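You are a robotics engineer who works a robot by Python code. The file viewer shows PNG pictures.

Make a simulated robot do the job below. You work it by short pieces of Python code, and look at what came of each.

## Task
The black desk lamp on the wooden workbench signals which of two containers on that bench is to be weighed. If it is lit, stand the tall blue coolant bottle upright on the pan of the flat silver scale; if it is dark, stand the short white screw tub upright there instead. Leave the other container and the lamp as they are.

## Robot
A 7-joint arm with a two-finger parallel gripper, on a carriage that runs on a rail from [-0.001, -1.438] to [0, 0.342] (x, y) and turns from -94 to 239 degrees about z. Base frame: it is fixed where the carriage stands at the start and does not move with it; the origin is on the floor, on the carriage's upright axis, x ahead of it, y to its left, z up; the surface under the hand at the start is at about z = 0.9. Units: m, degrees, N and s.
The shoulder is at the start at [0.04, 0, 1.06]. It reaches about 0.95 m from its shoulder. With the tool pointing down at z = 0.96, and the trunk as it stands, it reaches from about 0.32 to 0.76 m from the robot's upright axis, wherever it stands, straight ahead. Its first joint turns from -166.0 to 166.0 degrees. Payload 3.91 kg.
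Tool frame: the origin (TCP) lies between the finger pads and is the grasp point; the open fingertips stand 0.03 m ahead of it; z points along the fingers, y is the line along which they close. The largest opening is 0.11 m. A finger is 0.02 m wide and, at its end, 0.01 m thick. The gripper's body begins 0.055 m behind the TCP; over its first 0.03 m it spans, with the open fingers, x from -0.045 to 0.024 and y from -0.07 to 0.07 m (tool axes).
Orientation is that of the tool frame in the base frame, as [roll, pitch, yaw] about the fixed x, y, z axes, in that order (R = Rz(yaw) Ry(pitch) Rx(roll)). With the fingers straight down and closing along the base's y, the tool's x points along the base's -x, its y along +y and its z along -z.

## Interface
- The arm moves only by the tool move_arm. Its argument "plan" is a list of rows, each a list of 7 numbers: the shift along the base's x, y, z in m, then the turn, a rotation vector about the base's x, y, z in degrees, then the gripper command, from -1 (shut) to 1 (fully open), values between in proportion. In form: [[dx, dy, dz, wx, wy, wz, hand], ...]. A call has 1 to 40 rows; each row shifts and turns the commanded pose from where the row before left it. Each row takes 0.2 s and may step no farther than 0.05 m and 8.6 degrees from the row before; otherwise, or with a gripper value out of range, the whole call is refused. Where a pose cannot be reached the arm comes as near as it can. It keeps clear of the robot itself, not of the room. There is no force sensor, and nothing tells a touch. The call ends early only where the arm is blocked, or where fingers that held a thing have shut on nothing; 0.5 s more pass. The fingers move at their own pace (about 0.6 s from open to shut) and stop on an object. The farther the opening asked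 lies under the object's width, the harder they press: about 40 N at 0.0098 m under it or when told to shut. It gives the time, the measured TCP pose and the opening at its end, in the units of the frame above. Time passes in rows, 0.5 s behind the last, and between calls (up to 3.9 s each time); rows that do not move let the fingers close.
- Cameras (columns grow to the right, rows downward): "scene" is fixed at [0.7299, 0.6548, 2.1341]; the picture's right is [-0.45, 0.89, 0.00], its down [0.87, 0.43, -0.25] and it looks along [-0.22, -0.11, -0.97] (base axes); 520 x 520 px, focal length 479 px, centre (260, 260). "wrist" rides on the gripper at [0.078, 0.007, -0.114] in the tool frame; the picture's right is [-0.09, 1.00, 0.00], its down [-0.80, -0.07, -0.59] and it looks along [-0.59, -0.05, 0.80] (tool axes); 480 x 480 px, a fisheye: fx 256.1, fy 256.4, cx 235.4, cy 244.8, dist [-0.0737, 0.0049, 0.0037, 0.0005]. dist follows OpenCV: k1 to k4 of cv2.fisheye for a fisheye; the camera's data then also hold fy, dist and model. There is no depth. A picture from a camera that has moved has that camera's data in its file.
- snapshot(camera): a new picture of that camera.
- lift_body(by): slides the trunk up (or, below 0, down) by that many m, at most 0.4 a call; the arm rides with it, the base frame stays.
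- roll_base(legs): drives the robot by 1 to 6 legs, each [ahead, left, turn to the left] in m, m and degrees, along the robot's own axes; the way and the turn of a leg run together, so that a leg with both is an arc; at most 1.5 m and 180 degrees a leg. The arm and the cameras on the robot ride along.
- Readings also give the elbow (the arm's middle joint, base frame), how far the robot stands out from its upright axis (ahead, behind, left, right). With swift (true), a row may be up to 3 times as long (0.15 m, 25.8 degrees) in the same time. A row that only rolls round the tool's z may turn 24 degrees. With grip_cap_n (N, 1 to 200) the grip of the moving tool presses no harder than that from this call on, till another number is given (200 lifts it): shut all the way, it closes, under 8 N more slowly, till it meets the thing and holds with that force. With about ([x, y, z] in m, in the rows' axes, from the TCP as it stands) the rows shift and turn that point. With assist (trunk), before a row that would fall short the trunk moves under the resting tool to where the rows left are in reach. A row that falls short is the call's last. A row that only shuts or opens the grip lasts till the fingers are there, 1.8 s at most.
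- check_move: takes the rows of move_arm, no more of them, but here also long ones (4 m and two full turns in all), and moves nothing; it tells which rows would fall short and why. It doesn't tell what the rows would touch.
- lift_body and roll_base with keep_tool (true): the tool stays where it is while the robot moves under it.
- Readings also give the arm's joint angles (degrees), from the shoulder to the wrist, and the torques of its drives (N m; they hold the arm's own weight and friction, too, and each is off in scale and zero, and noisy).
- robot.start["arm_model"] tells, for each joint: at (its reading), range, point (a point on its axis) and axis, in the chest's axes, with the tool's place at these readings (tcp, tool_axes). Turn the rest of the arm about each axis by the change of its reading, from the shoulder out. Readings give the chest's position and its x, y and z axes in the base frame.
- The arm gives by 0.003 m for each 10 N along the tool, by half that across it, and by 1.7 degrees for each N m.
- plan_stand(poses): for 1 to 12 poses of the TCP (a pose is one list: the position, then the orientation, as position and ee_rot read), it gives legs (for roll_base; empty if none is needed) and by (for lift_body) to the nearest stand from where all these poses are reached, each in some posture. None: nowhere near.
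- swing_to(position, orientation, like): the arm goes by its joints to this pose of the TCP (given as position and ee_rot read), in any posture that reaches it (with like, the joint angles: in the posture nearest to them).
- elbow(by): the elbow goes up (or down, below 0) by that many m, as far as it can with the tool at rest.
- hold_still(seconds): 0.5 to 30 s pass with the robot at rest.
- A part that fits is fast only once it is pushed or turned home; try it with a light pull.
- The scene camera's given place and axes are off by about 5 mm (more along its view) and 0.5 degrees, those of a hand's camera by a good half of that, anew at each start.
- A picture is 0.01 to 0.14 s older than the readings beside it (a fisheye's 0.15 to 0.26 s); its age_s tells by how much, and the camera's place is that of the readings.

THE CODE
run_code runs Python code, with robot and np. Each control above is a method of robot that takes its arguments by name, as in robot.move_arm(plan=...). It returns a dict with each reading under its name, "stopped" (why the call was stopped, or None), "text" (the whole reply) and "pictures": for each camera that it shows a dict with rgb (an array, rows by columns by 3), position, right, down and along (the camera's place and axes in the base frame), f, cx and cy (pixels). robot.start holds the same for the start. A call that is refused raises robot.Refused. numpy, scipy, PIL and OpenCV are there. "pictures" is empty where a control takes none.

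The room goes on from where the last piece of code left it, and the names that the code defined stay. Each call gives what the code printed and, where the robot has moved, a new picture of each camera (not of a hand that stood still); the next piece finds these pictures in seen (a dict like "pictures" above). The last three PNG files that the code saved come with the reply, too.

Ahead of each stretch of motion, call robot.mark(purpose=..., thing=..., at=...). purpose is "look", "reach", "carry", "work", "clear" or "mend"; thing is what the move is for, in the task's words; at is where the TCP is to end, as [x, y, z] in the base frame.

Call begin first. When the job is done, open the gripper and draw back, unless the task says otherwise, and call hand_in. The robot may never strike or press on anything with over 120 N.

Request:
begin()

```text
The code runs in /workdir/runs/start0.
clock: 0.0
position: [0.4167, 0.2199, 1.211]
ee_rot: [179.9, 0.0, -180.0]
opening: 0.1101
joint angles: [-31.1, 5.5, -0.8, 93.3, 0.1, 81.1, 30.3]
joint torques: [2.04, -13.68, -1.9, -8.96, -0.02, 0.16, 0.14]
elbow: [0.1022, 0.0354, 1.4318]
trunk travel left (down, up): [-0.505, 0.085]
robot x, y, heading: [0.002, -0.001, 0.1]
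stands out: [0.469, 0.209, 0.552, 1.648]
chest position: [0.0004, -0.0004, 1.0601]
chest axes: [[1.0, 0.0, 0.0], [0.0, 1.0, 0.0], [0.0, 0.0, 1.0]]
at 0 s; pictures: scene, wrist
```

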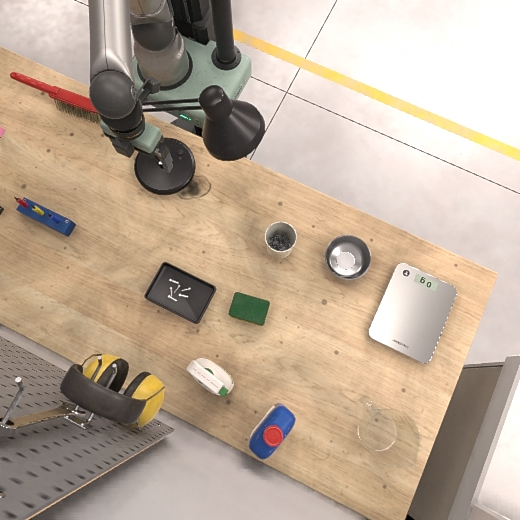

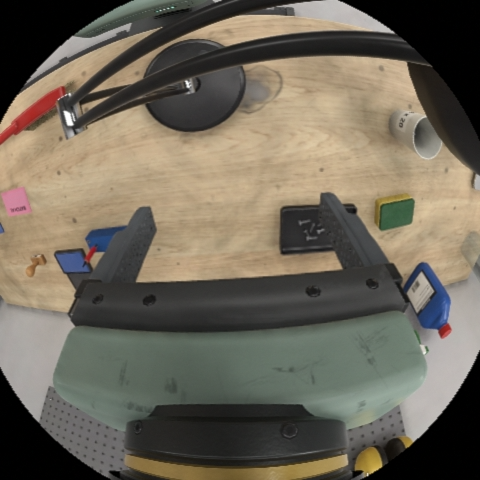

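```python
from PIL import Image
import cv2
S=robot.start
for k,v in S.items():
    if k!='pictures': print(k,v)
for c,p in S['pictures'].items():
    print(c,{k:v for k,v in p.items() if k!='rgb'})
sc=S['pictures']['scene']; wr=S['pictures']['wrist']
Image.fromarray(sc['rgb']).resize((1560,1560),Image.LANCZOS).save('s.png')
Image.fromarray(wr['rgb']).resize((1440,1440),Image.LANCZOS).save('w.png')
```

```text
stopped None
text clock: 0.0
position: [0.4167, 0.2199, 1.211]
ee_rot: [179.9, 0.0, -180.0]
opening: 0.1101
joint angles: [-31.1, 5.5, -0.8, 93.3, 0.1, 81.1, 30.3]
joint torques: [2.04, -13.68, -1.9, -8.96, -0.02, 0.16, 0.14]
elbow: [0.1022, 0.0354, 1.4318]
trunk travel left (down, up): [-0.505, 0.085]
robot x, y, heading: [0.002, -0.001, 0.1]
stands out: [0.469, 0.209, 0.552, 1.648]
chest position: [0.0004, -0.0004, 1.0601]
chest axes: [[1.0, 0.0, 0.0], [0.0, 1.0, 0.0], [0.0, 0.0, 1.0]]
clock 0.0
position [0.4167, 0.2199, 1.211]
ee_rot [179.9, 0.0, -180.0]
opening 0.1101
joint angles [-31.1, 5.5, -0.8, 93.3, 0.1, 81.1, 30.3]
joint torques [2.04, -13.68, -1.9, -8.96, -0.02, 0.16, 0.14]
elbow [0.1022, 0.0354, 1.4318]
trunk travel left (down, up) [-0.505, 0.085]
robot x, y, heading [0.002, -0.001, 0.1]
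stands out [0.469, 0.209, 0.552, 1.648]
chest position [0.0004, -0.0004, 1.0601]
chest axes [[1.0, 0.0, 0.0], [0.0, 1.0, 0.0], [0.0, 0.0, 1.0]]
arm_model {'at': [-31.11, 5.53, -0.81, 93.35, 0.07, 81.13, 30.31], 'range': [[-164.0, 164.0], [-84.0, 118.0], [-147.0, 147.0], [2.0, 147.0], [-164.0, 164.0], [-115.0, 115.0], [-172.0, 172.0]], 'point': [[0.04, 0.0, -0.16], [0.04, 0.0, 0.0], [0.0494, 0.0057, 0.1135], [0.1038, 0.0379, 0.3746], [0.2071, 0.0983, 0.3942], [0.416, 0.2203, 0.3564], [0.416, 0.2203, 0.2864]], 'axis': [[0.0, 0.0, -1.0], [-0.5166, 0.8562, 0.0], [0.0825, 0.0498, 0.9953], [-0.5046, 0.8634, -0.0014], [0.8532, 0.4983, -0.1543], [-0.5044, 0.8635, -0.0001], [0.0001, -0.0001, -1.0]], 'slides': [False, False, False, False, False, False, False], 'tcp': [0.416, 0.2203, 0.1514], 'tool_axes': [[-1.0, 0.0004, -0.0001], [0.0004, 1.0, -0.0001], [0.0001, -0.0001, -1.0]]}
scene {'position': array([0.7299, 0.6548, 2.1341]), 'right': array([-0.4464,  0.8949,  0.    ]), 'down': array([ 0.8662,  0.4321, -0.2509]), 'along': array([-0.2245, -0.112 , -0.968 ]), 'f': 478.6, 'cx': 260.0, 'cy': 260.0, 'age_s': 0.041}
wrist {'position': array([0.3379, 0.226 , 1.3229]), 'right': array([8.870e-02, 9.961e-01, 1.000e-04]), 'down': array([ 0.8009, -0.0714,  0.5944]), 'along': array([ 0.5921, -0.0526, -0.8042]), 'f': 256.1, 'cx': 235.4, 'cy': 244.8, 'fy': 256.4, 'dist': array([-0.0737,  0.0049,  0.0037,  0.0005]), 'model': 'fisheye', 'age_s': 0.198}
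at 0 s; pictures: s.png, w.png
```

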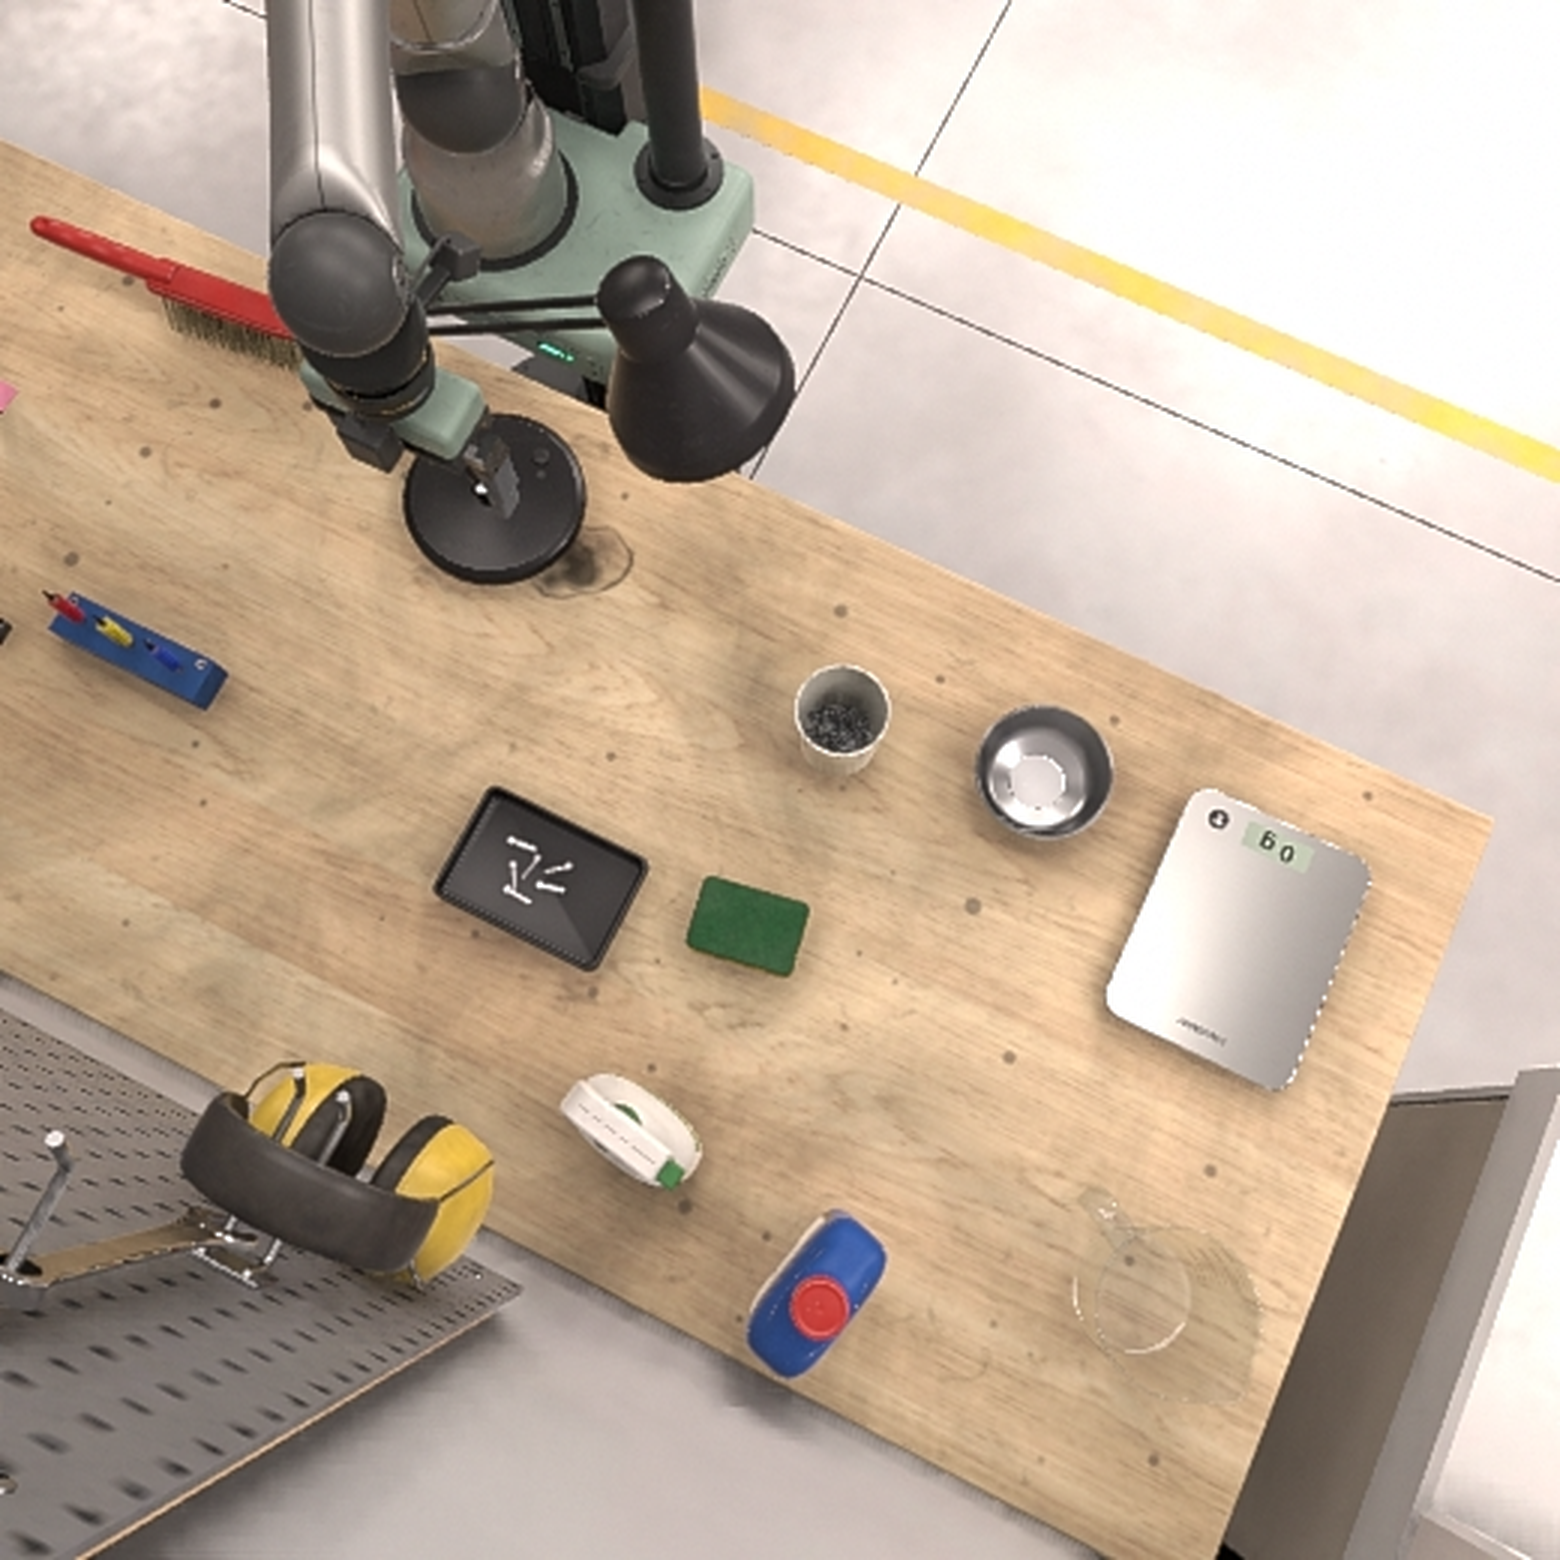

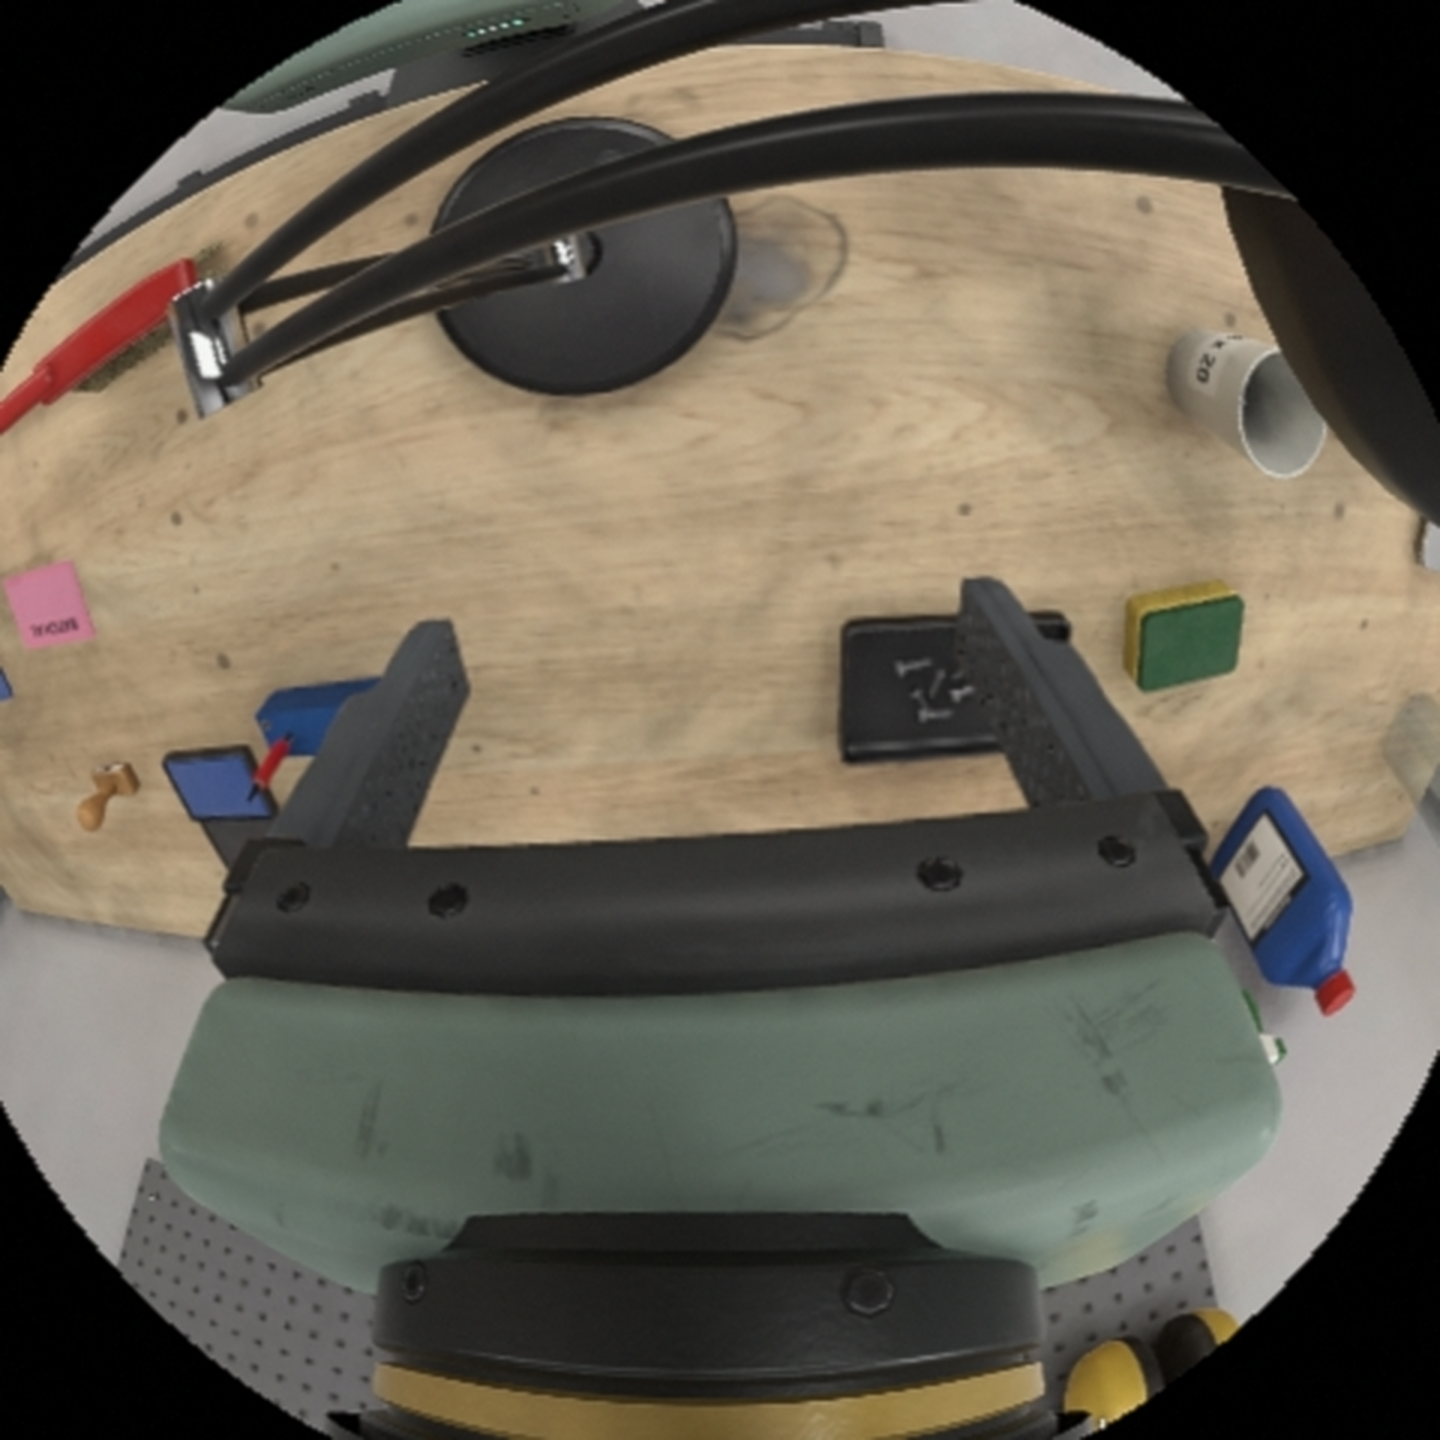

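```python
from scipy.spatial.transform import Rotation as Rot
from scipy.optimize import least_squares
np.set_printoptions(precision=4,suppress=True)
def ray(c,u,v):
    if c.get('model')=='fisheye':
        x=(u-c['cx'])/c['f']; y=(v-c['cy'])/c['fy']; td=np.hypot(x,y); k=c['dist']; t=td
        for i in range(30):
            t=td/(1+k[0]*t**2+k[1]*t**4+k[2]*t**6+k[3]*t**8)
        d=np.array([np.sin(t)*x/max(td,1e-9),np.sin(t)*y/max(td,1e-9),np.cos(t)])
    else:
        d=np.array([(u-c['cx'])/c['f'],(v-c['cy'])/c['f'],1.])
    d=d[0]*c['right']+d[1]*c['down']+d[2]*c['along']
    return np.array(c['position']),d/np.linalg.norm(d)
def onz(c,u,v,z):
    o,d=ray(c,u,v); return o+d*(z-o[2])/d[2]
def proj(c,P):
    P=np.atleast_2d(P)-c['position']
    x=P@c['right'];y=P@c['down'];z=P@c['along']
    if c.get('model')=='fisheye':
        r=np.hypot(x,y);t=np.arctan2(r,z);k=c['dist']
        td=t*(1+k[0]*t**2+k[1]*t**4+k[2]*t**6+k[3]*t**8)
        return np.c_[c['cx']+c['f']*td*x/r,c['cy']+c['fy']*td*y/r]
    return np.c_[c['cx']+c['f']*x/z,c['cy']+c['f']*y/z]
def tri(*obs):
    A=np.zeros((3,3));b=np.zeros(3);rs=[]
    for c,u,v in obs:
        o,d=ray(c,u,v);M=np.eye(3)-np.outer(d,d);A+=M;b+=M@o;rs.append((o,M))
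    P=np.linalg.solve(A,b)
    return P,[round(float(np.linalg.norm(M@(P-o))),4) for o,M in rs]
def crop(c,box,s,name,gain=1):
    im=Image.fromarray(np.clip(c['rgb'].astype(float)*gain,0,255).astype('uint8')).crop(box); im=im.resize((im.width*s,im.height*s),Image.BICUBIC); im.save(name); return im
t=lambda a,b,c,d: tri((sc,a/3,b/3),(wr,c/3,d/3))
print('tub rim',t(843,711,1283,412))
print('cap',t(820,1308,1338,997))
print('sponge',t(748,925,1190,641))
print('spot',t(611,756,965,509), t(840,610,1144,204), t(973,906,1339,510),t(145,452,177,518))
print('lampbase',t(494,497,585,255))
for n,(u,v) in dict(a=(1197,783),b=(1378,862),c=(1287,1097),d=(1099,1008)).items(): print('scale',onz(sc,u/3,v/3,0.92))
print('bowl',onz(sc,1044/3,771/3,.95))
for z in (1.1,1.2,1.25,1.3,1.35,1.4): print(z,'shade',onz(sc,702/3,390/3,z),'top',onz(sc,635/3,290/3,z))
print('pole',onz(sc,680/3,175/3,0.9))
crop(sc,(180,70,330,280),7,'a.png')
crop(sc,(250,200,480,380),6,'b.png')
crop(wr,(360,20,480,200),8,'c.png',1.3)
```

```text
tub rim (array([0.3898, 0.5421, 0.9895]), [0.0021, 0.0021])
cap (array([0.8093, 0.7224, 1.1192]), [0.0017, 0.0017])
sponge (array([0.5769, 0.5464, 0.9274]), [0.0017, 0.0017])
spot (array([0.4925, 0.3679, 0.9047]), [0.0006, 0.0006]) (array([0.28  , 0.4898, 0.9071]), [0.0022, 0.0022]) (array([0.4727, 0.7113, 0.9025]), [0.0023, 0.0023]) (array([ 0.426 , -0.1656,  0.8967]), [0.0033, 0.0033])
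lampbase (array([0.3291, 0.1661, 0.9352]), [0.0017, 0.0017])
scale [0.2882 0.8413 0.92  ]
scale [0.2838 1.0075 0.92  ]
scale [0.5034 1.01   0.92  ]
scale [0.5057 0.8421 0.92  ]
bowl [0.3476 0.7159 0.95  ]
1.1 shade [0.2294 0.3353 1.1   ] top [0.1732 0.2448 1.1   ]
1.2 shade [0.2778 0.3662 1.2   ] top [0.227  0.2845 1.2   ]
1.25 shade [0.302  0.3817 1.25  ] top [0.2539 0.3043 1.25  ]
1.3 shade [0.3262 0.3971 1.3   ] top [0.2809 0.3241 1.3   ]
1.35 shade [0.3504 0.4126 1.35  ] top [0.3078 0.3439 1.35  ]
1.4 shade [0.3746 0.428  1.4   ] top [0.3347 0.3637 1.4   ]
pole [-0.0693  0.1447  0.9   ]
at 0 s; pictures: a.png, b.png, c.png
```

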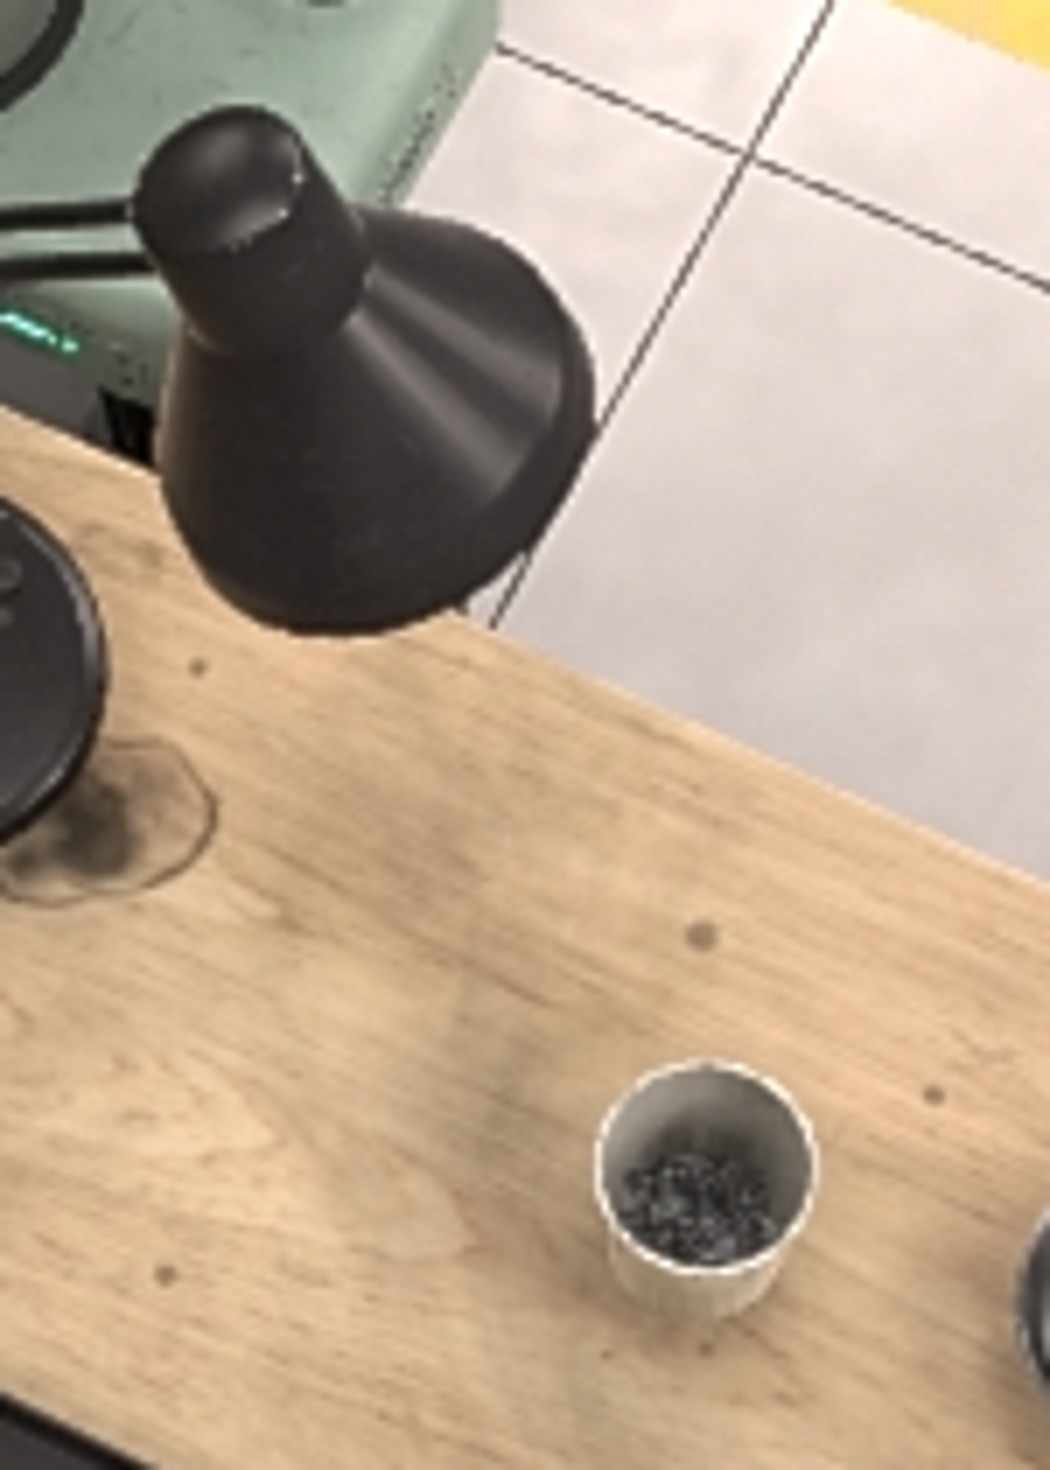

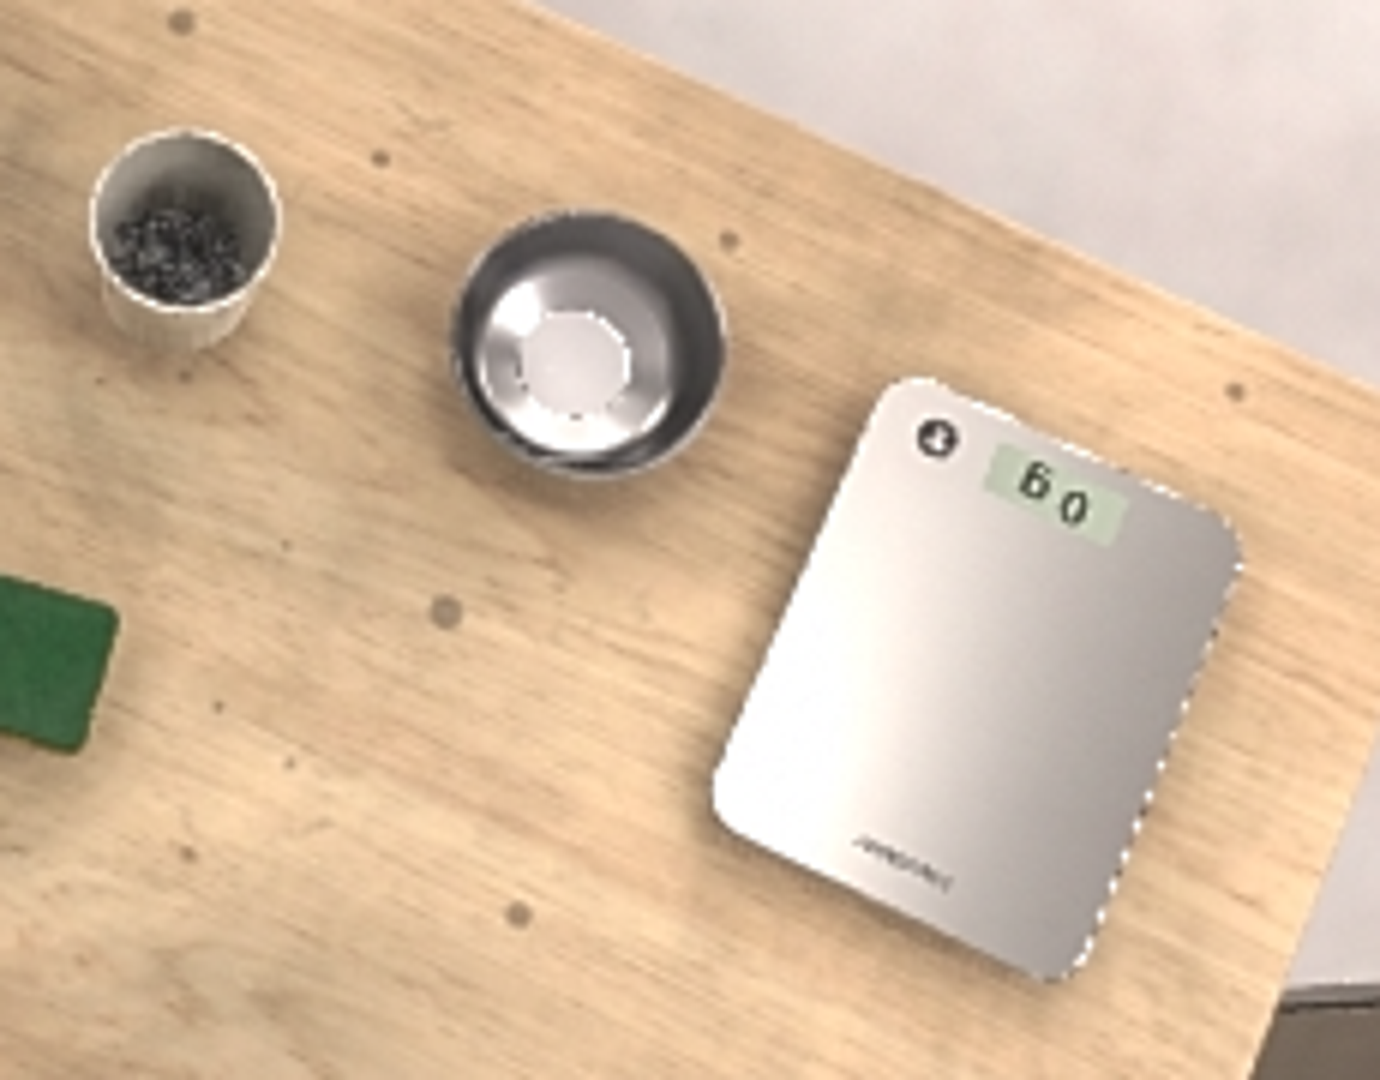

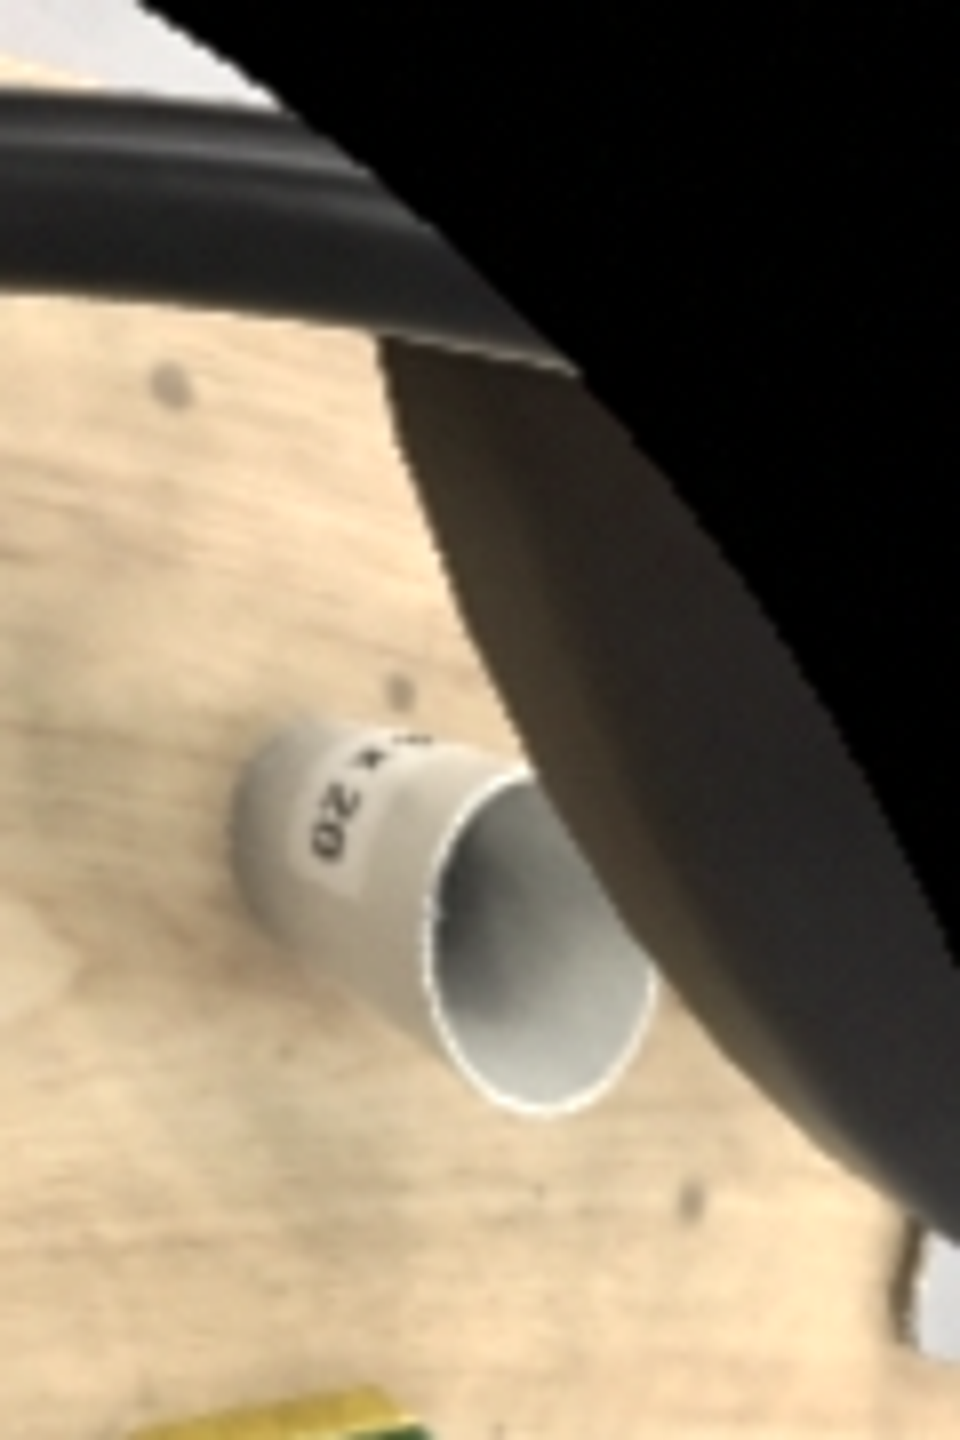

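```python
sp=np.array([(157,470),(172,540),(215,600),(280,630),(345,637),(420,622),(490,582),(550,520),(590,445),(595,380),(570,310),(520,250),(470,222)])/7+[180,70]-0.5
wp=np.array([(378,345),(392,430),(430,540),(475,650),(530,765),(600,885),(660,970),(730,1065),(830,1160),(940,1235)])/8+[360,20]-0.5
th=np.linspace(0,2*np.pi,1440)
def circ(C,n,r,th=th):
    n=n/np.linalg.norm(n);a=np.cross(n,[1,0,0]);a/=np.linalg.norm(a);b=np.cross(n,a)
    return C+r*(np.outer(np.cos(th),a)+np.outer(np.sin(th),b))
def dists(c,P,pts):
    q=proj(c,P);return np.min(np.linalg.norm(q[None]-pts[:,None],axis=2),axis=1)
def f(p):
    P=circ(p[:3],np.array([p[3],p[4],-1]),p[5]);return np.r_[dists(sc,P,sp),dists(wr,P,wp)]
for z0 in (1.2,1.25,1.3):
  for n0 in ((0,.5),(.2,.8)):
    r=least_squares(f,np.r_[onz(sc,234,130,z0),n0,0.06],diff_step=1e-3,x_scale=[.01,.01,.01,.1,.1,.01]);print(r.x,r.cost)
shade=r.x
for z in (1.1,1.15,1.2,1.25): print('elbow',onz(wr,205/3,350/3,z))
# rods: planes
def plane(c,a,b):
    o,d1=ray(c,*a);o,d2=ray(c,*b);n=np.cross(d1,d2);return o,n/np.linalg.norm(n)
for wa,wb in (((240,370),(1200,135)),((220,310),(760,10))):
    o,n=plane(wr,np.array(wa)/3,np.array(wb)/3)
    for s in ((440,324),(600,323),(440,306),(595,301)):
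        o2,d=ray(sc,s[0]/3,s[1]/3);print(wa,s,o2+d*((o-o2)@n)/(d@n))
# tub rim
sp2=np.array([(597,1165),(625,1095),(705,1063),(785,1092),(816,1165),(785,1242),(707,1271),(627,1240)])/7+[180,70]-0.5
wp2=np.array([(520,776),(470,812),(438,880),(429,960),(450,1040),(490,1092),(545,1110),(605,1085),(645,1020)])/8+[360,20]-0.5
def f(p):
    P=circ(p[:3],np.array([0,0,1.]),p[3]);return np.r_[dists(sc,P,sp2),dists(wr,P,wp2)]
r=least_squares(f,[.39,.542,.99,.038],diff_step=1e-3);print('rim',r.x,r.cost)
```

```text
[ 0.2982  0.3748  1.2364 -0.1175  0.3198  0.07  ] 2.9565393204083885
[ 0.2982  0.3746  1.2367 -0.1222  0.3146  0.0701] 2.9783770277818493
[ 0.2981  0.3748  1.2357 -0.1147  0.308   0.0698] 3.129426011477744
[ 0.2978  0.3741  1.2355 -0.1085  0.2812  0.0699] 3.4231724545265174
[ 0.2985  0.3753  1.2361 -0.1297  0.3256  0.0698] 3.3732086293075363
[ 0.2979  0.3746  1.2357 -0.1045  0.3029  0.0699] 3.0311085140491834
elbow [0.3265 0.0572 1.1   ]
elbow [0.329  0.0951 1.15  ]
elbow [0.3316 0.1329 1.2   ]
elbow [0.3342 0.1708 1.25  ]
(240, 370) (440, 324) [0.3338 0.1911 1.2409]
(240, 370) (600, 323) [0.3173 0.3188 1.3092]
(240, 370) (440, 306) [0.3362 0.201  1.2731]
(240, 370) (595, 301) [0.321  0.3217 1.3411]
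(220, 310) (440, 324) [0.3132 0.167  1.1944]
(220, 310) (600, 323) [0.29   0.2966 1.2546]
(220, 310) (440, 306) [0.3249 0.188  1.2484]
(220, 310) (595, 301) [0.3053 0.3089 1.3107]
rim [0.3894 0.5403 0.9938 0.0389] 2.983659753002593
at 0 s; pictures: none, as the robot has not moved
```

```python
AM=S['arm_model'];q0=np.array(AM['at']);PT=np.array(AM['point']);AX=np.array(AM['axis'])
def fk(q,chest):
    R=np.eye(3);t=np.zeros(3);pts=[]
    for i in range(7):
        pts.append(R@PT[i]+t)
        Ri=Rot.from_rotvec(AX[i]/np.linalg.norm(AX[i])*np.radians(q[i]-q0[i])).as_matrix()
        t=t+R@(PT[i]-Ri@PT[i]);R=R@Ri
    return np.array(pts)+chest,R@np.array(AM['tcp'])+t+chest,R@np.array(AM['tool_axes']).T
def ik(p,R,chest,qs,mode='up'):
    def f(q):
        pts,tp,tR=fk(q,chest)
        e=[(tp-p)*100,Rot.from_matrix(tR@R.T).as_rotvec()*30]
        e.append([q[2]*0.01] if mode=='up' else (q-qs)*0.002)
        return np.concatenate(e)
    r=least_squares(f,qs);return r.x
n=np.array([-.115,.31,-1]);n/=np.linalg.norm(n);C=np.array([.298,.375,1.236])
# top of the lamp head along its axis
for L in (.12,.13,.14,.15,.16): print(L,C-n*L,proj(sc,C-n*L)*3)
t36=np.linspace(0,2*np.pi,48)
LP=[circ(C-n*h,n,r,t36) for h,r in [(0,.07),(.012,.069),(.03,.06),(.05,.05),(.07,.04),(.09,.03),(.11,.028),(.13,.028),(.145,.026),(.155,.012)]]
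seg=lambda a,b,k=25:np.linspace(a,b,k)
LP+= [seg([.345,.11,1.205],[.317,.32,1.318]),seg([.32,.11,1.205],[.30,.32,1.322]),seg([.335,.11,1.2],[.329,.166,.93])]
LP=np.vstack(LP)
def dseg(P,a,b):
    d=b-a;s=np.clip((P-a)@d/(d@d+1e-12),0,1);return np.linalg.norm(P-a-np.outer(s,d),axis=1).min()
def clear(q,chest,P=None):
    P=LP if P is None else P
    pts,tp,R=fk(q,chest);T=lambda *v:tp+R@np.array(v)
    return dict(up=dseg(P,pts[1],pts[3])-.06,fore=min(dseg(P,pts[3],pts[4])-.05,dseg(P,pts[4],pts[5])-.042),wr=dseg(P,pts[5],T(0,0,-.1))-.045,
      body=dseg(P,T(-.01,-.06,-.085),T(-.01,.06,-.085))-.04,cam=dseg(P,T(.078,.007,-.12),T(.03,0,-.15))-.025,fing=min(dseg(P,T(0,s*.06,.03),T(0,s*.06,-.05))-.015 for s in (1,-1)))
fm=lambda d:{k:round(float(v),3) for k,v in d.items()}
R0=np.diag([-1.,1,-1])
def ori(yaw,tilt): # tilt>0: wrist leans to the camera's side
    return Rot.from_euler('z',yaw,degrees=True).as_matrix()@Rot.from_euler('y',-tilt,degrees=True).as_matrix()@R0
print('start',fm(clear(q0,np.array([0,0,1.06]))))
ch=np.array([0,.342,1.06])
for yaw,tilt in ((0,0),(-60,0),(-60,15),(-60,20),(-60,25),(-45,25),(-75,20),(-90,20)):
    for z in (.97,1.05):
        q=ik(np.array([.389,.54,z]),ori(yaw,tilt),ch,q0);print(yaw,tilt,z,q.round(0),fm(clear(q,ch)))
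print('edge',onz(sc,1490/3,820/3,.9),onz(sc,0,143/3,.9),onz(sc,1215/3,1555/3,.9))
print('muffs',tri((sc,455/3,1180/3),(wr,1105/3,1390/3)))
print(robot.plan_stand(poses=[[.389,.54,.97,180,0,180],[.41,.925,1.0,180,0,180]]))
```

```text
0.12 [0.3111 0.3397 1.3499] [[626.3827 291.623 ]]
0.13 [0.3122 0.3367 1.3594] [[619.6949 282.1429]]
0.14 [0.3133 0.3338 1.3689] [[612.8671 272.4645]]
0.15 [0.3144 0.3309 1.3784] [[605.8948 262.5813]]
0.16 [0.3155 0.3279 1.3879] [[598.7735 252.4868]]
start {'up': 0.207, 'fore': 0.093, 'wr': 0.052, 'body': 0.061, 'cam': 0.032, 'fing': 0.062}
0 0 0.97 [-30.  15.   0. 123.   0.  42.  30.] {'up': 0.062, 'fore': 0.015, 'wr': 0.096, 'body': 0.161, 'cam': 0.145, 'fing': 0.217}
0 0 1.05 [-30.   7.  -0. 118.   0.  55.  30.] {'up': 0.089, 'fore': 0.036, 'wr': 0.075, 'body': 0.092, 'cam': 0.095, 'fing': 0.144}
-60 0 0.97 [-30.  15.  -0. 123.   0.  42.  90.] {'up': 0.062, 'fore': 0.015, 'wr': 0.096, 'body': 0.166, 'cam': 0.165, 'fing': 0.227}
-60 0 1.05 [-30.   7.  -0. 118.   0.  55.  90.] {'up': 0.089, 'fore': 0.036, 'wr': 0.075, 'body': 0.094, 'cam': 0.122, 'fing': 0.153}
-60 15 0.97 [-37.  16.  -0. 123. -21.  45. 113.] {'up': 0.065, 'fore': 0.046, 'wr': 0.13, 'body': 0.174, 'cam': 0.194, 'fing': 0.233}
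-60 15 1.05 [-37.   8.   0. 118. -18.  57. 107.] {'up': 0.089, 'fore': 0.062, 'wr': 0.106, 'body': 0.104, 'cam': 0.151, 'fing': 0.16}
-60 20 0.97 [-39.  17.  -0. 123. -27.  47. 120.] {'up': 0.065, 'fore': 0.056, 'wr': 0.143, 'body': 0.178, 'cam': 0.205, 'fing': 0.235}
-60 20 1.05 [-39.   9.  -0. 118. -23.  59. 113.] {'up': 0.088, 'fore': 0.07, 'wr': 0.117, 'body': 0.109, 'cam': 0.162, 'fing': 0.163}
-60 25 0.97 [-42.  18.   0. 123. -33.  50. 126.] {'up': 0.064, 'fore': 0.066, 'wr': 0.158, 'body': 0.183, 'cam': 0.217, 'fing': 0.238}
-60 25 1.05 [-42.  10.   0. 118. -28.  61. 118.] {'up': 0.087, 'fore': 0.078, 'wr': 0.128, 'body': 0.114, 'cam': 0.173, 'fing': 0.166}
-45 25 0.97 [-42.  15.   0. 127. -38.  43. 116.] {'up': 0.072, 'fore': 0.06, 'wr': 0.144, 'body': 0.175, 'cam': 0.205, 'fing': 0.232}
-45 25 1.05 [-42.   7.  -0. 122. -31.  54. 106.] {'up': 0.096, 'fore': 0.072, 'wr': 0.115, 'body': 0.105, 'cam': 0.158, 'fing': 0.159}
-75 20 0.97 [-39.  19.  -0. 120. -23.  52. 130.] {'up': 0.058, 'fore': 0.059, 'wr': 0.153, 'body': 0.185, 'cam': 0.214, 'fing': 0.242}
-75 20 1.05 [-39.  11.  -0. 115. -20.  64. 125.] {'up': 0.081, 'fore': 0.073, 'wr': 0.126, 'body': 0.119, 'cam': 0.173, 'fing': 0.172}
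-90 20 0.97 [-38.  21.   0. 117. -19.  57. 140.] {'up': 0.05, 'fore': 0.058, 'wr': 0.159, 'body': 0.194, 'cam': 0.22, 'fing': 0.249}
-90 20 1.05 [-38.  13.   0. 112. -17.  68. 136.] {'up': 0.073, 'fore': 0.074, 'wr': 0.132, 'body': 0.13, 'cam': 0.181, 'fing': 0.181}
edge [0.1969 1.0884 0.9   ] [ 0.2022 -0.483   0.9   ] [0.8505 1.0936 0.9   ]
muffs (array([0.834 , 0.4704, 1.3501]), [0.0397, 0.0397])
{'stopped': None, 'text': 'legs: [[0.0002, 0.346, 0.0]]\nby: 0.0', 'legs': [[0.0002, 0.346, 0.0]], 'by': 0.0, 'pictures': {}}
at 0 s; pictures: scene, wrist
```

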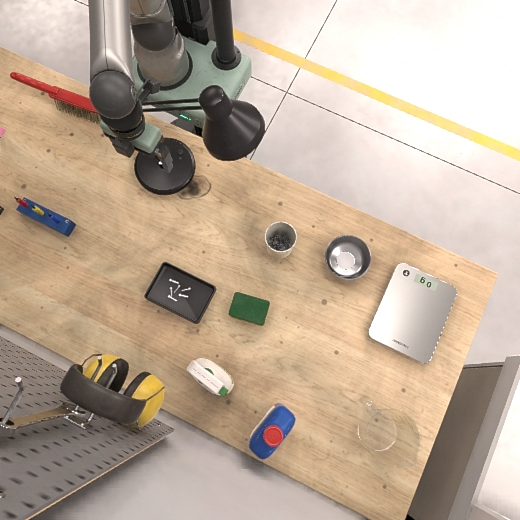

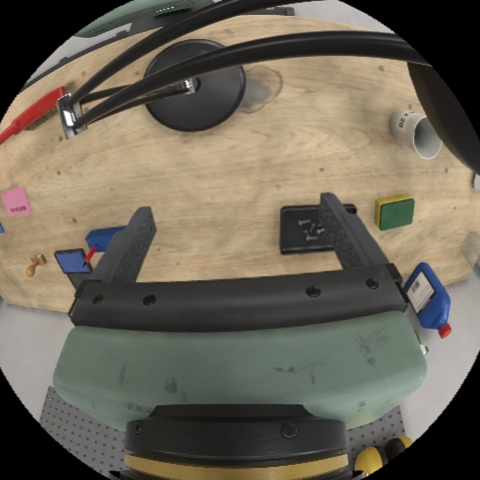

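```python
from scipy.spatial.transform import Slerp
from scipy.interpolate import CubicSpline, PchipInterpolator
def cur(r): return np.array(r['position']),Rot.from_euler('xyz',r['ee_rot'],degrees=True).as_matrix()
def bez(P,s):
    P=[np.array(p,float) for p in P]
    while len(P)>1: P=[a*(1-s)+b*s for a,b in zip(P[:-1],P[1:])]
    return P[0]
def ease(u,k=.7): return (1-k)*u+k*(3*u*u-2*u**3)
def path(P,Ra,Rb,N,rs=(0,1),k=.7):
    sl=Slerp([0,1],Rot.from_matrix([Ra,Rb]));out=[]
    for i in range(N+1):
        s=ease(i/N,k);out.append((bez(P,s),sl(np.clip((s-rs[0])/(rs[1]-rs[0]),0,1)).as_matrix()))
    return out
def rows(ps,g):
    return [[*map(float,b[0]-a[0]),*map(float,Rot.from_matrix(b[1]@a[1].T).as_rotvec(degrees=True)),g] for a,b in zip(ps[:-1],ps[1:])]
def sim(ps,ch,q,mode='up'):
    for p,R in ps:
        q=ik(p,R,ch,q,mode);print(p.round(3),q.round(0),fm(clear(q,ch)))
    rw=np.array(rows(ps,1));print('max step',np.linalg.norm(rw[:,:3],axis=1).max(),np.linalg.norm(rw[:,3:6],axis=1).max())
    return q
p0,Rs=cur(S);Rg=ori(-60,22)
A=np.array([.50,.235,1.345])
ps1=path([p0,p0+[.05,-.005,.06],A],Rs,ori(-45,10),8,rs=(.1,1),k=.4)
q=sim(ps1,np.array([0,0,1.06]),q0)
for y in np.linspace(0,.342,12): print(round(y,3),fm(clear(q,np.array([0,y,1.06]))))
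B=np.array([.389,.555,1.08])
ps2=path([A+[0,.342,0],[.44,.60,1.22],B],ori(-45,10),Rg,9)
q=sim(ps2,ch,q)
def wcam(p,R):
    c=dict(wr);pS,RS=cur(S);M=R@RS.T
    c['position']=p+M@(wr['position']-pS)
    for k in('right','down','along'):c[k]=M@wr[k]
    return c
for p,R in ps2: 
    c=wcam(p,R);print(p.round(3),proj(c,C).round(0),'below rim plane',round((c['position']-C)@n,3))
print(robot.check_move(plan=rows(ps1,1))['text'])
print(onz(sc,55/3,1140/3,1.6),onz(sc,320/3,1065/3,1.35))
```

```text
[0.417 0.22  1.211] [-30.   6.  -0.  93.   0.  81.  30.] {'up': 0.207, 'fore': 0.094, 'wr': 0.053, 'body': 0.061, 'cam': 0.032, 'fing': 0.063}
[0.426 0.219 1.222] [-30.   7.   0.  90.   0.  83.  30.] {'up': 0.203, 'fore': 0.103, 'wr': 0.066, 'body': 0.072, 'cam': 0.045, 'fing': 0.072}
[0.437 0.219 1.237] [-29.   8.   0.  87.  -1.  85.  35.] {'up': 0.199, 'fore': 0.111, 'wr': 0.081, 'body': 0.088, 'cam': 0.056, 'fing': 0.077}
[0.45  0.219 1.255] [-29.   9.  -0.  82.  -2.  87.  42.] {'up': 0.194, 'fore': 0.12, 'wr': 0.098, 'body': 0.101, 'cam': 0.053, 'fing': 0.084}
[0.463 0.221 1.275] [-29.  11.   0.  76.  -4.  90.  49.] {'up': 0.187, 'fore': 0.129, 'wr': 0.108, 'body': 0.116, 'cam': 0.054, 'fing': 0.092}
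[0.475 0.224 1.295] [-30.  14.   0.  70.  -6.  94.  56.] {'up': 0.177, 'fore': 0.135, 'wr': 0.115, 'body': 0.129, 'cam': 0.062, 'fing': 0.101}
[0.485 0.228 1.314] [-30.  16.  -0.  63.  -7.  98.  63.] {'up': 0.166, 'fore': 0.139, 'wr': 0.124, 'body': 0.137, 'cam': 0.075, 'fing': 0.111}
[0.494 0.232 1.331] [-30.  19.  -0.  56.  -9. 102.  69.] {'up': 0.154, 'fore': 0.141, 'wr': 0.132, 'body': 0.141, 'cam': 0.089, 'fing': 0.12}
[0.5   0.235 1.345] [-31.  22.  -0.  50. -10. 105.  73.] {'up': 0.141, 'fore': 0.14, 'wr': 0.139, 'body': 0.142, 'cam': 0.102, 'fing': 0.128}
max step 0.02365877478511241 7.595044435746706
0.0 {'up': 0.141, 'fore': 0.14, 'wr': 0.139, 'body': 0.142, 'cam': 0.102, 'fing': 0.128}
0.031 {'up': 0.131, 'fore': 0.118, 'wr': 0.128, 'body': 0.123, 'cam': 0.099, 'fing': 0.125}
0.062 {'up': 0.12, 'fore': 0.097, 'wr': 0.122, 'body': 0.107, 'cam': 0.102, 'fing': 0.117}
0.093 {'up': 0.109, 'fore': 0.078, 'wr': 0.12, 'body': 0.096, 'cam': 0.112, 'fing': 0.105}
0.124 {'up': 0.087, 'fore': 0.059, 'wr': 0.123, 'body': 0.09, 'cam': 0.126, 'fing': 0.099}
0.155 {'up': 0.067, 'fore': 0.044, 'wr': 0.131, 'body': 0.089, 'cam': 0.145, 'fing': 0.1}
0.187 {'up': 0.051, 'fore': 0.034, 'wr': 0.143, 'body': 0.095, 'cam': 0.167, 'fing': 0.099}
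0.218 {'up': 0.042, 'fore': 0.029, 'wr': 0.159, 'body': 0.107, 'cam': 0.191, 'fing': 0.102}
0.249 {'up': 0.039, 'fore': 0.032, 'wr': 0.178, 'body': 0.123, 'cam': 0.215, 'fing': 0.11}
0.28 {'up': 0.038, 'fore': 0.044, 'wr': 0.199, 'body': 0.143, 'cam': 0.239, 'fing': 0.121}
0.311 {'up': 0.034, 'fore': 0.061, 'wr': 0.222, 'body': 0.165, 'cam': 0.261, 'fing': 0.136}
0.342 {'up': 0.037, 'fore': 0.08, 'wr': 0.241, 'body': 0.188, 'cam': 0.282, 'fing': 0.154}
[0.5   0.577 1.345] [-31.  22.  -0.  50. -10. 105.  73.] {'up': 0.037, 'fore': 0.08, 'wr': 0.241, 'body': 0.188, 'cam': 0.282, 'fing': 0.154}
[0.493 0.579 1.331] [-32.  20.   0.  56. -11. 102.  75.] {'up': 0.046, 'fore': 0.088, 'wr': 0.231, 'body': 0.18, 'cam': 0.274, 'fing': 0.147}
[0.482 0.582 1.306] [-33.  17.  -0.  64. -12.  97.  79.] {'up': 0.058, 'fore': 0.098, 'wr': 0.213, 'body': 0.162, 'cam': 0.26, 'fing': 0.136}
[0.467 0.585 1.273] [-35.  14.   0.  74. -13.  91.  84.] {'up': 0.07, 'fore': 0.106, 'wr': 0.191, 'body': 0.137, 'cam': 0.243, 'fing': 0.125}
[0.451 0.584 1.236] [-37.  11.  -0.  83. -15.  85.  90.] {'up': 0.079, 'fore': 0.112, 'wr': 0.17, 'body': 0.114, 'cam': 0.222, 'fing': 0.119}
[0.434 0.581 1.196] [-39.  10.  -0.  92. -17.  80.  95.] {'up': 0.086, 'fore': 0.114, 'wr': 0.15, 'body': 0.095, 'cam': 0.202, 'fing': 0.115}
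[0.418 0.575 1.158] [-40.   9.   0. 100. -19.  75. 101.] {'up': 0.09, 'fore': 0.114, 'wr': 0.136, 'body': 0.084, 'cam': 0.185, 'fing': 0.116}
[0.405 0.567 1.123] [-41.   8.   0. 106. -21.  70. 107.] {'up': 0.092, 'fore': 0.109, 'wr': 0.129, 'body': 0.085, 'cam': 0.176, 'fing': 0.126}
[0.395 0.56  1.096] [-42.   8.   0. 111. -23.  67. 111.] {'up': 0.092, 'fore': 0.097, 'wr': 0.128, 'body': 0.092, 'cam': 0.172, 'fing': 0.139}
[0.389 0.555 1.08 ] [-42.   8.  -0. 114. -24.  65. 114.] {'up': 0.091, 'fore': 0.091, 'wr': 0.127, 'body': 0.099, 'cam': 0.171, 'fing': 0.148}
max step 0.043084046761675474 2.86897459417896
[0.5   0.577 1.345] [[ 21. 198.]] below rim plane -0.129
[0.493 0.579 1.331] [[ 20. 210.]] below rim plane -0.112
[0.482 0.582 1.306] [[ 20. 231.]] below rim plane -0.084
[0.467 0.585 1.273] [[ 21. 259.]] below rim plane -0.047
[0.451 0.584 1.236] [[ 27. 293.]] below rim plane -0.006
[0.434 0.581 1.196] [[ 37. 329.]] below rim plane 0.037
[0.418 0.575 1.158] [[ 50. 366.]] below rim plane 0.078
[0.405 0.567 1.123] [[ 65. 398.]] below rim plane 0.113
[0.395 0.56  1.096] [[ 79. 422.]] below rim plane 0.141
[0.389 0.555 1.08 ] [[ 88. 436.]] below rim plane 0.157
every row is in reach
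[0.8429 0.4188 1.6   ] [0.7996 0.4137 1.35  ]
at 0 s; pictures: scene, wrist
```

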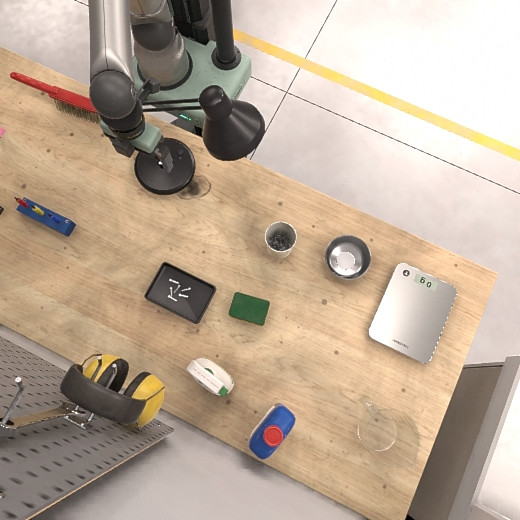

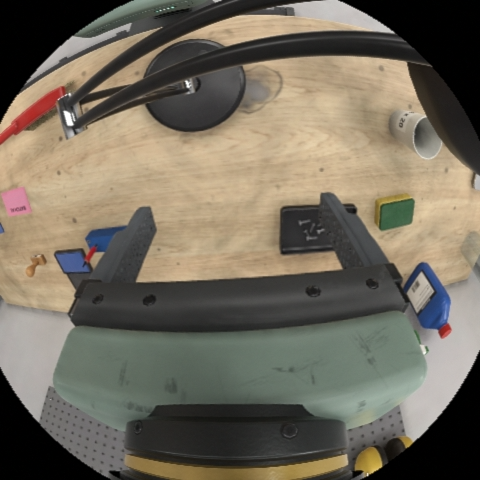

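```python
for h in (1.06,1.14):
  for A in ([.42,.24,1.36],[.44,.23,1.37],[.42,.24,1.40],[.44,.23,1.42]):
    q=ik(np.array(A),ori(-45,10),np.array([0,0,h]),q0)
    cs=[clear(q,np.array([0,y,h])) for y in np.linspace(0,.342,24)]
    print(h,A,q.round(0),fm({k:min(c[k] for c in cs) for k in cs[0]}))
  c2=np.array([0,.342,h])
  q=ik(np.array([.389,.54,.968]),Rg,c2,q0);print(' grasp',q.round(0),fm(clear(q,c2)))
  for yaw in (-35,-10):
    q=ik(np.array([.41,.925,1.06]),ori(yaw,22),c2,q0);print(' place',q.round(0),fm(clear(q,c2)))
```

```text
1.06 [0.42, 0.24, 1.36] [-37.  11.  -0.  63. -10. 104.  79.] {'up': 0.081, 'fore': 0.092, 'wr': 0.065, 'body': 0.039, 'cam': 0.061, 'fing': 0.021}
1.06 [0.44, 0.23, 1.37] [-34.  13.  -0.  58. -10. 106.  76.] {'up': 0.07, 'fore': 0.08, 'wr': 0.085, 'body': 0.059, 'cam': 0.079, 'fing': 0.042}
1.06 [0.42, 0.24, 1.4] [-37.  14.   0.  51. -11. 113.  77.] {'up': 0.069, 'fore': 0.085, 'wr': 0.096, 'body': 0.073, 'cam': 0.099, 'fing': 0.026}
1.06 [0.44, 0.23, 1.42] [-34.  20.  -0.  40. -11. 118.  74.] {'up': 0.046, 'fore': 0.058, 'wr': 0.124, 'body': 0.1, 'cam': 0.124, 'fing': 0.05}
 grasp [-40.  17.  -0. 123. -30.  48. 122.] {'up': 0.064, 'fore': 0.06, 'wr': 0.15, 'body': 0.182, 'cam': 0.211, 'fing': 0.238}
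 place [-64.  56.   0.  39. -22.  89. 100.] {'up': 0.12, 'fore': 0.175, 'wr': 0.475, 'body': 0.424, 'cam': 0.512, 'fing': 0.457}
 place [-64.  47.  -0.  55. -22.  73.  79.] {'up': 0.103, 'fore': 0.156, 'wr': 0.452, 'body': 0.408, 'cam': 0.478, 'fing': 0.443}
1.14 [0.42, 0.24, 1.36] [-37.   7.  -0.  81. -10.  90.  82.] {'up': 0.107, 'fore': 0.129, 'wr': 0.065, 'body': 0.039, 'cam': 0.061, 'fing': 0.021}
1.14 [0.44, 0.23, 1.37] [-34.   9.  -0.  77. -10.  92.  79.] {'up': 0.102, 'fore': 0.134, 'wr': 0.085, 'body': 0.059, 'cam': 0.079, 'fing': 0.042}
1.14 [0.42, 0.24, 1.4] [-37.   8.  -0.  73. -10.  97.  80.] {'up': 0.105, 'fore': 0.153, 'wr': 0.096, 'body': 0.073, 'cam': 0.099, 'fing': 0.026}
1.14 [0.44, 0.23, 1.42] [-34.  11.   0.  66. -10. 101.  77.] {'up': 0.097, 'fore': 0.145, 'wr': 0.124, 'body': 0.1, 'cam': 0.124, 'fing': 0.05}
 grasp [-40.  27.  -0. 125. -37.  38. 132.] {'up': 0.063, 'fore': 0.083, 'wr': 0.15, 'body': 0.182, 'cam': 0.211, 'fing': 0.238}
 place [-64.  58.  -0.  48. -22.  79. 104.] {'up': 0.094, 'fore': 0.184, 'wr': 0.475, 'body': 0.424, 'cam': 0.512, 'fing': 0.457}
 place [-64.  51.   0.  62. -24.  63.  84.] {'up': 0.089, 'fore': 0.181, 'wr': 0.452, 'body': 0.408, 'cam': 0.478, 'fing': 0.443}
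at 0 s; pictures: none, as the robot has not moved
```

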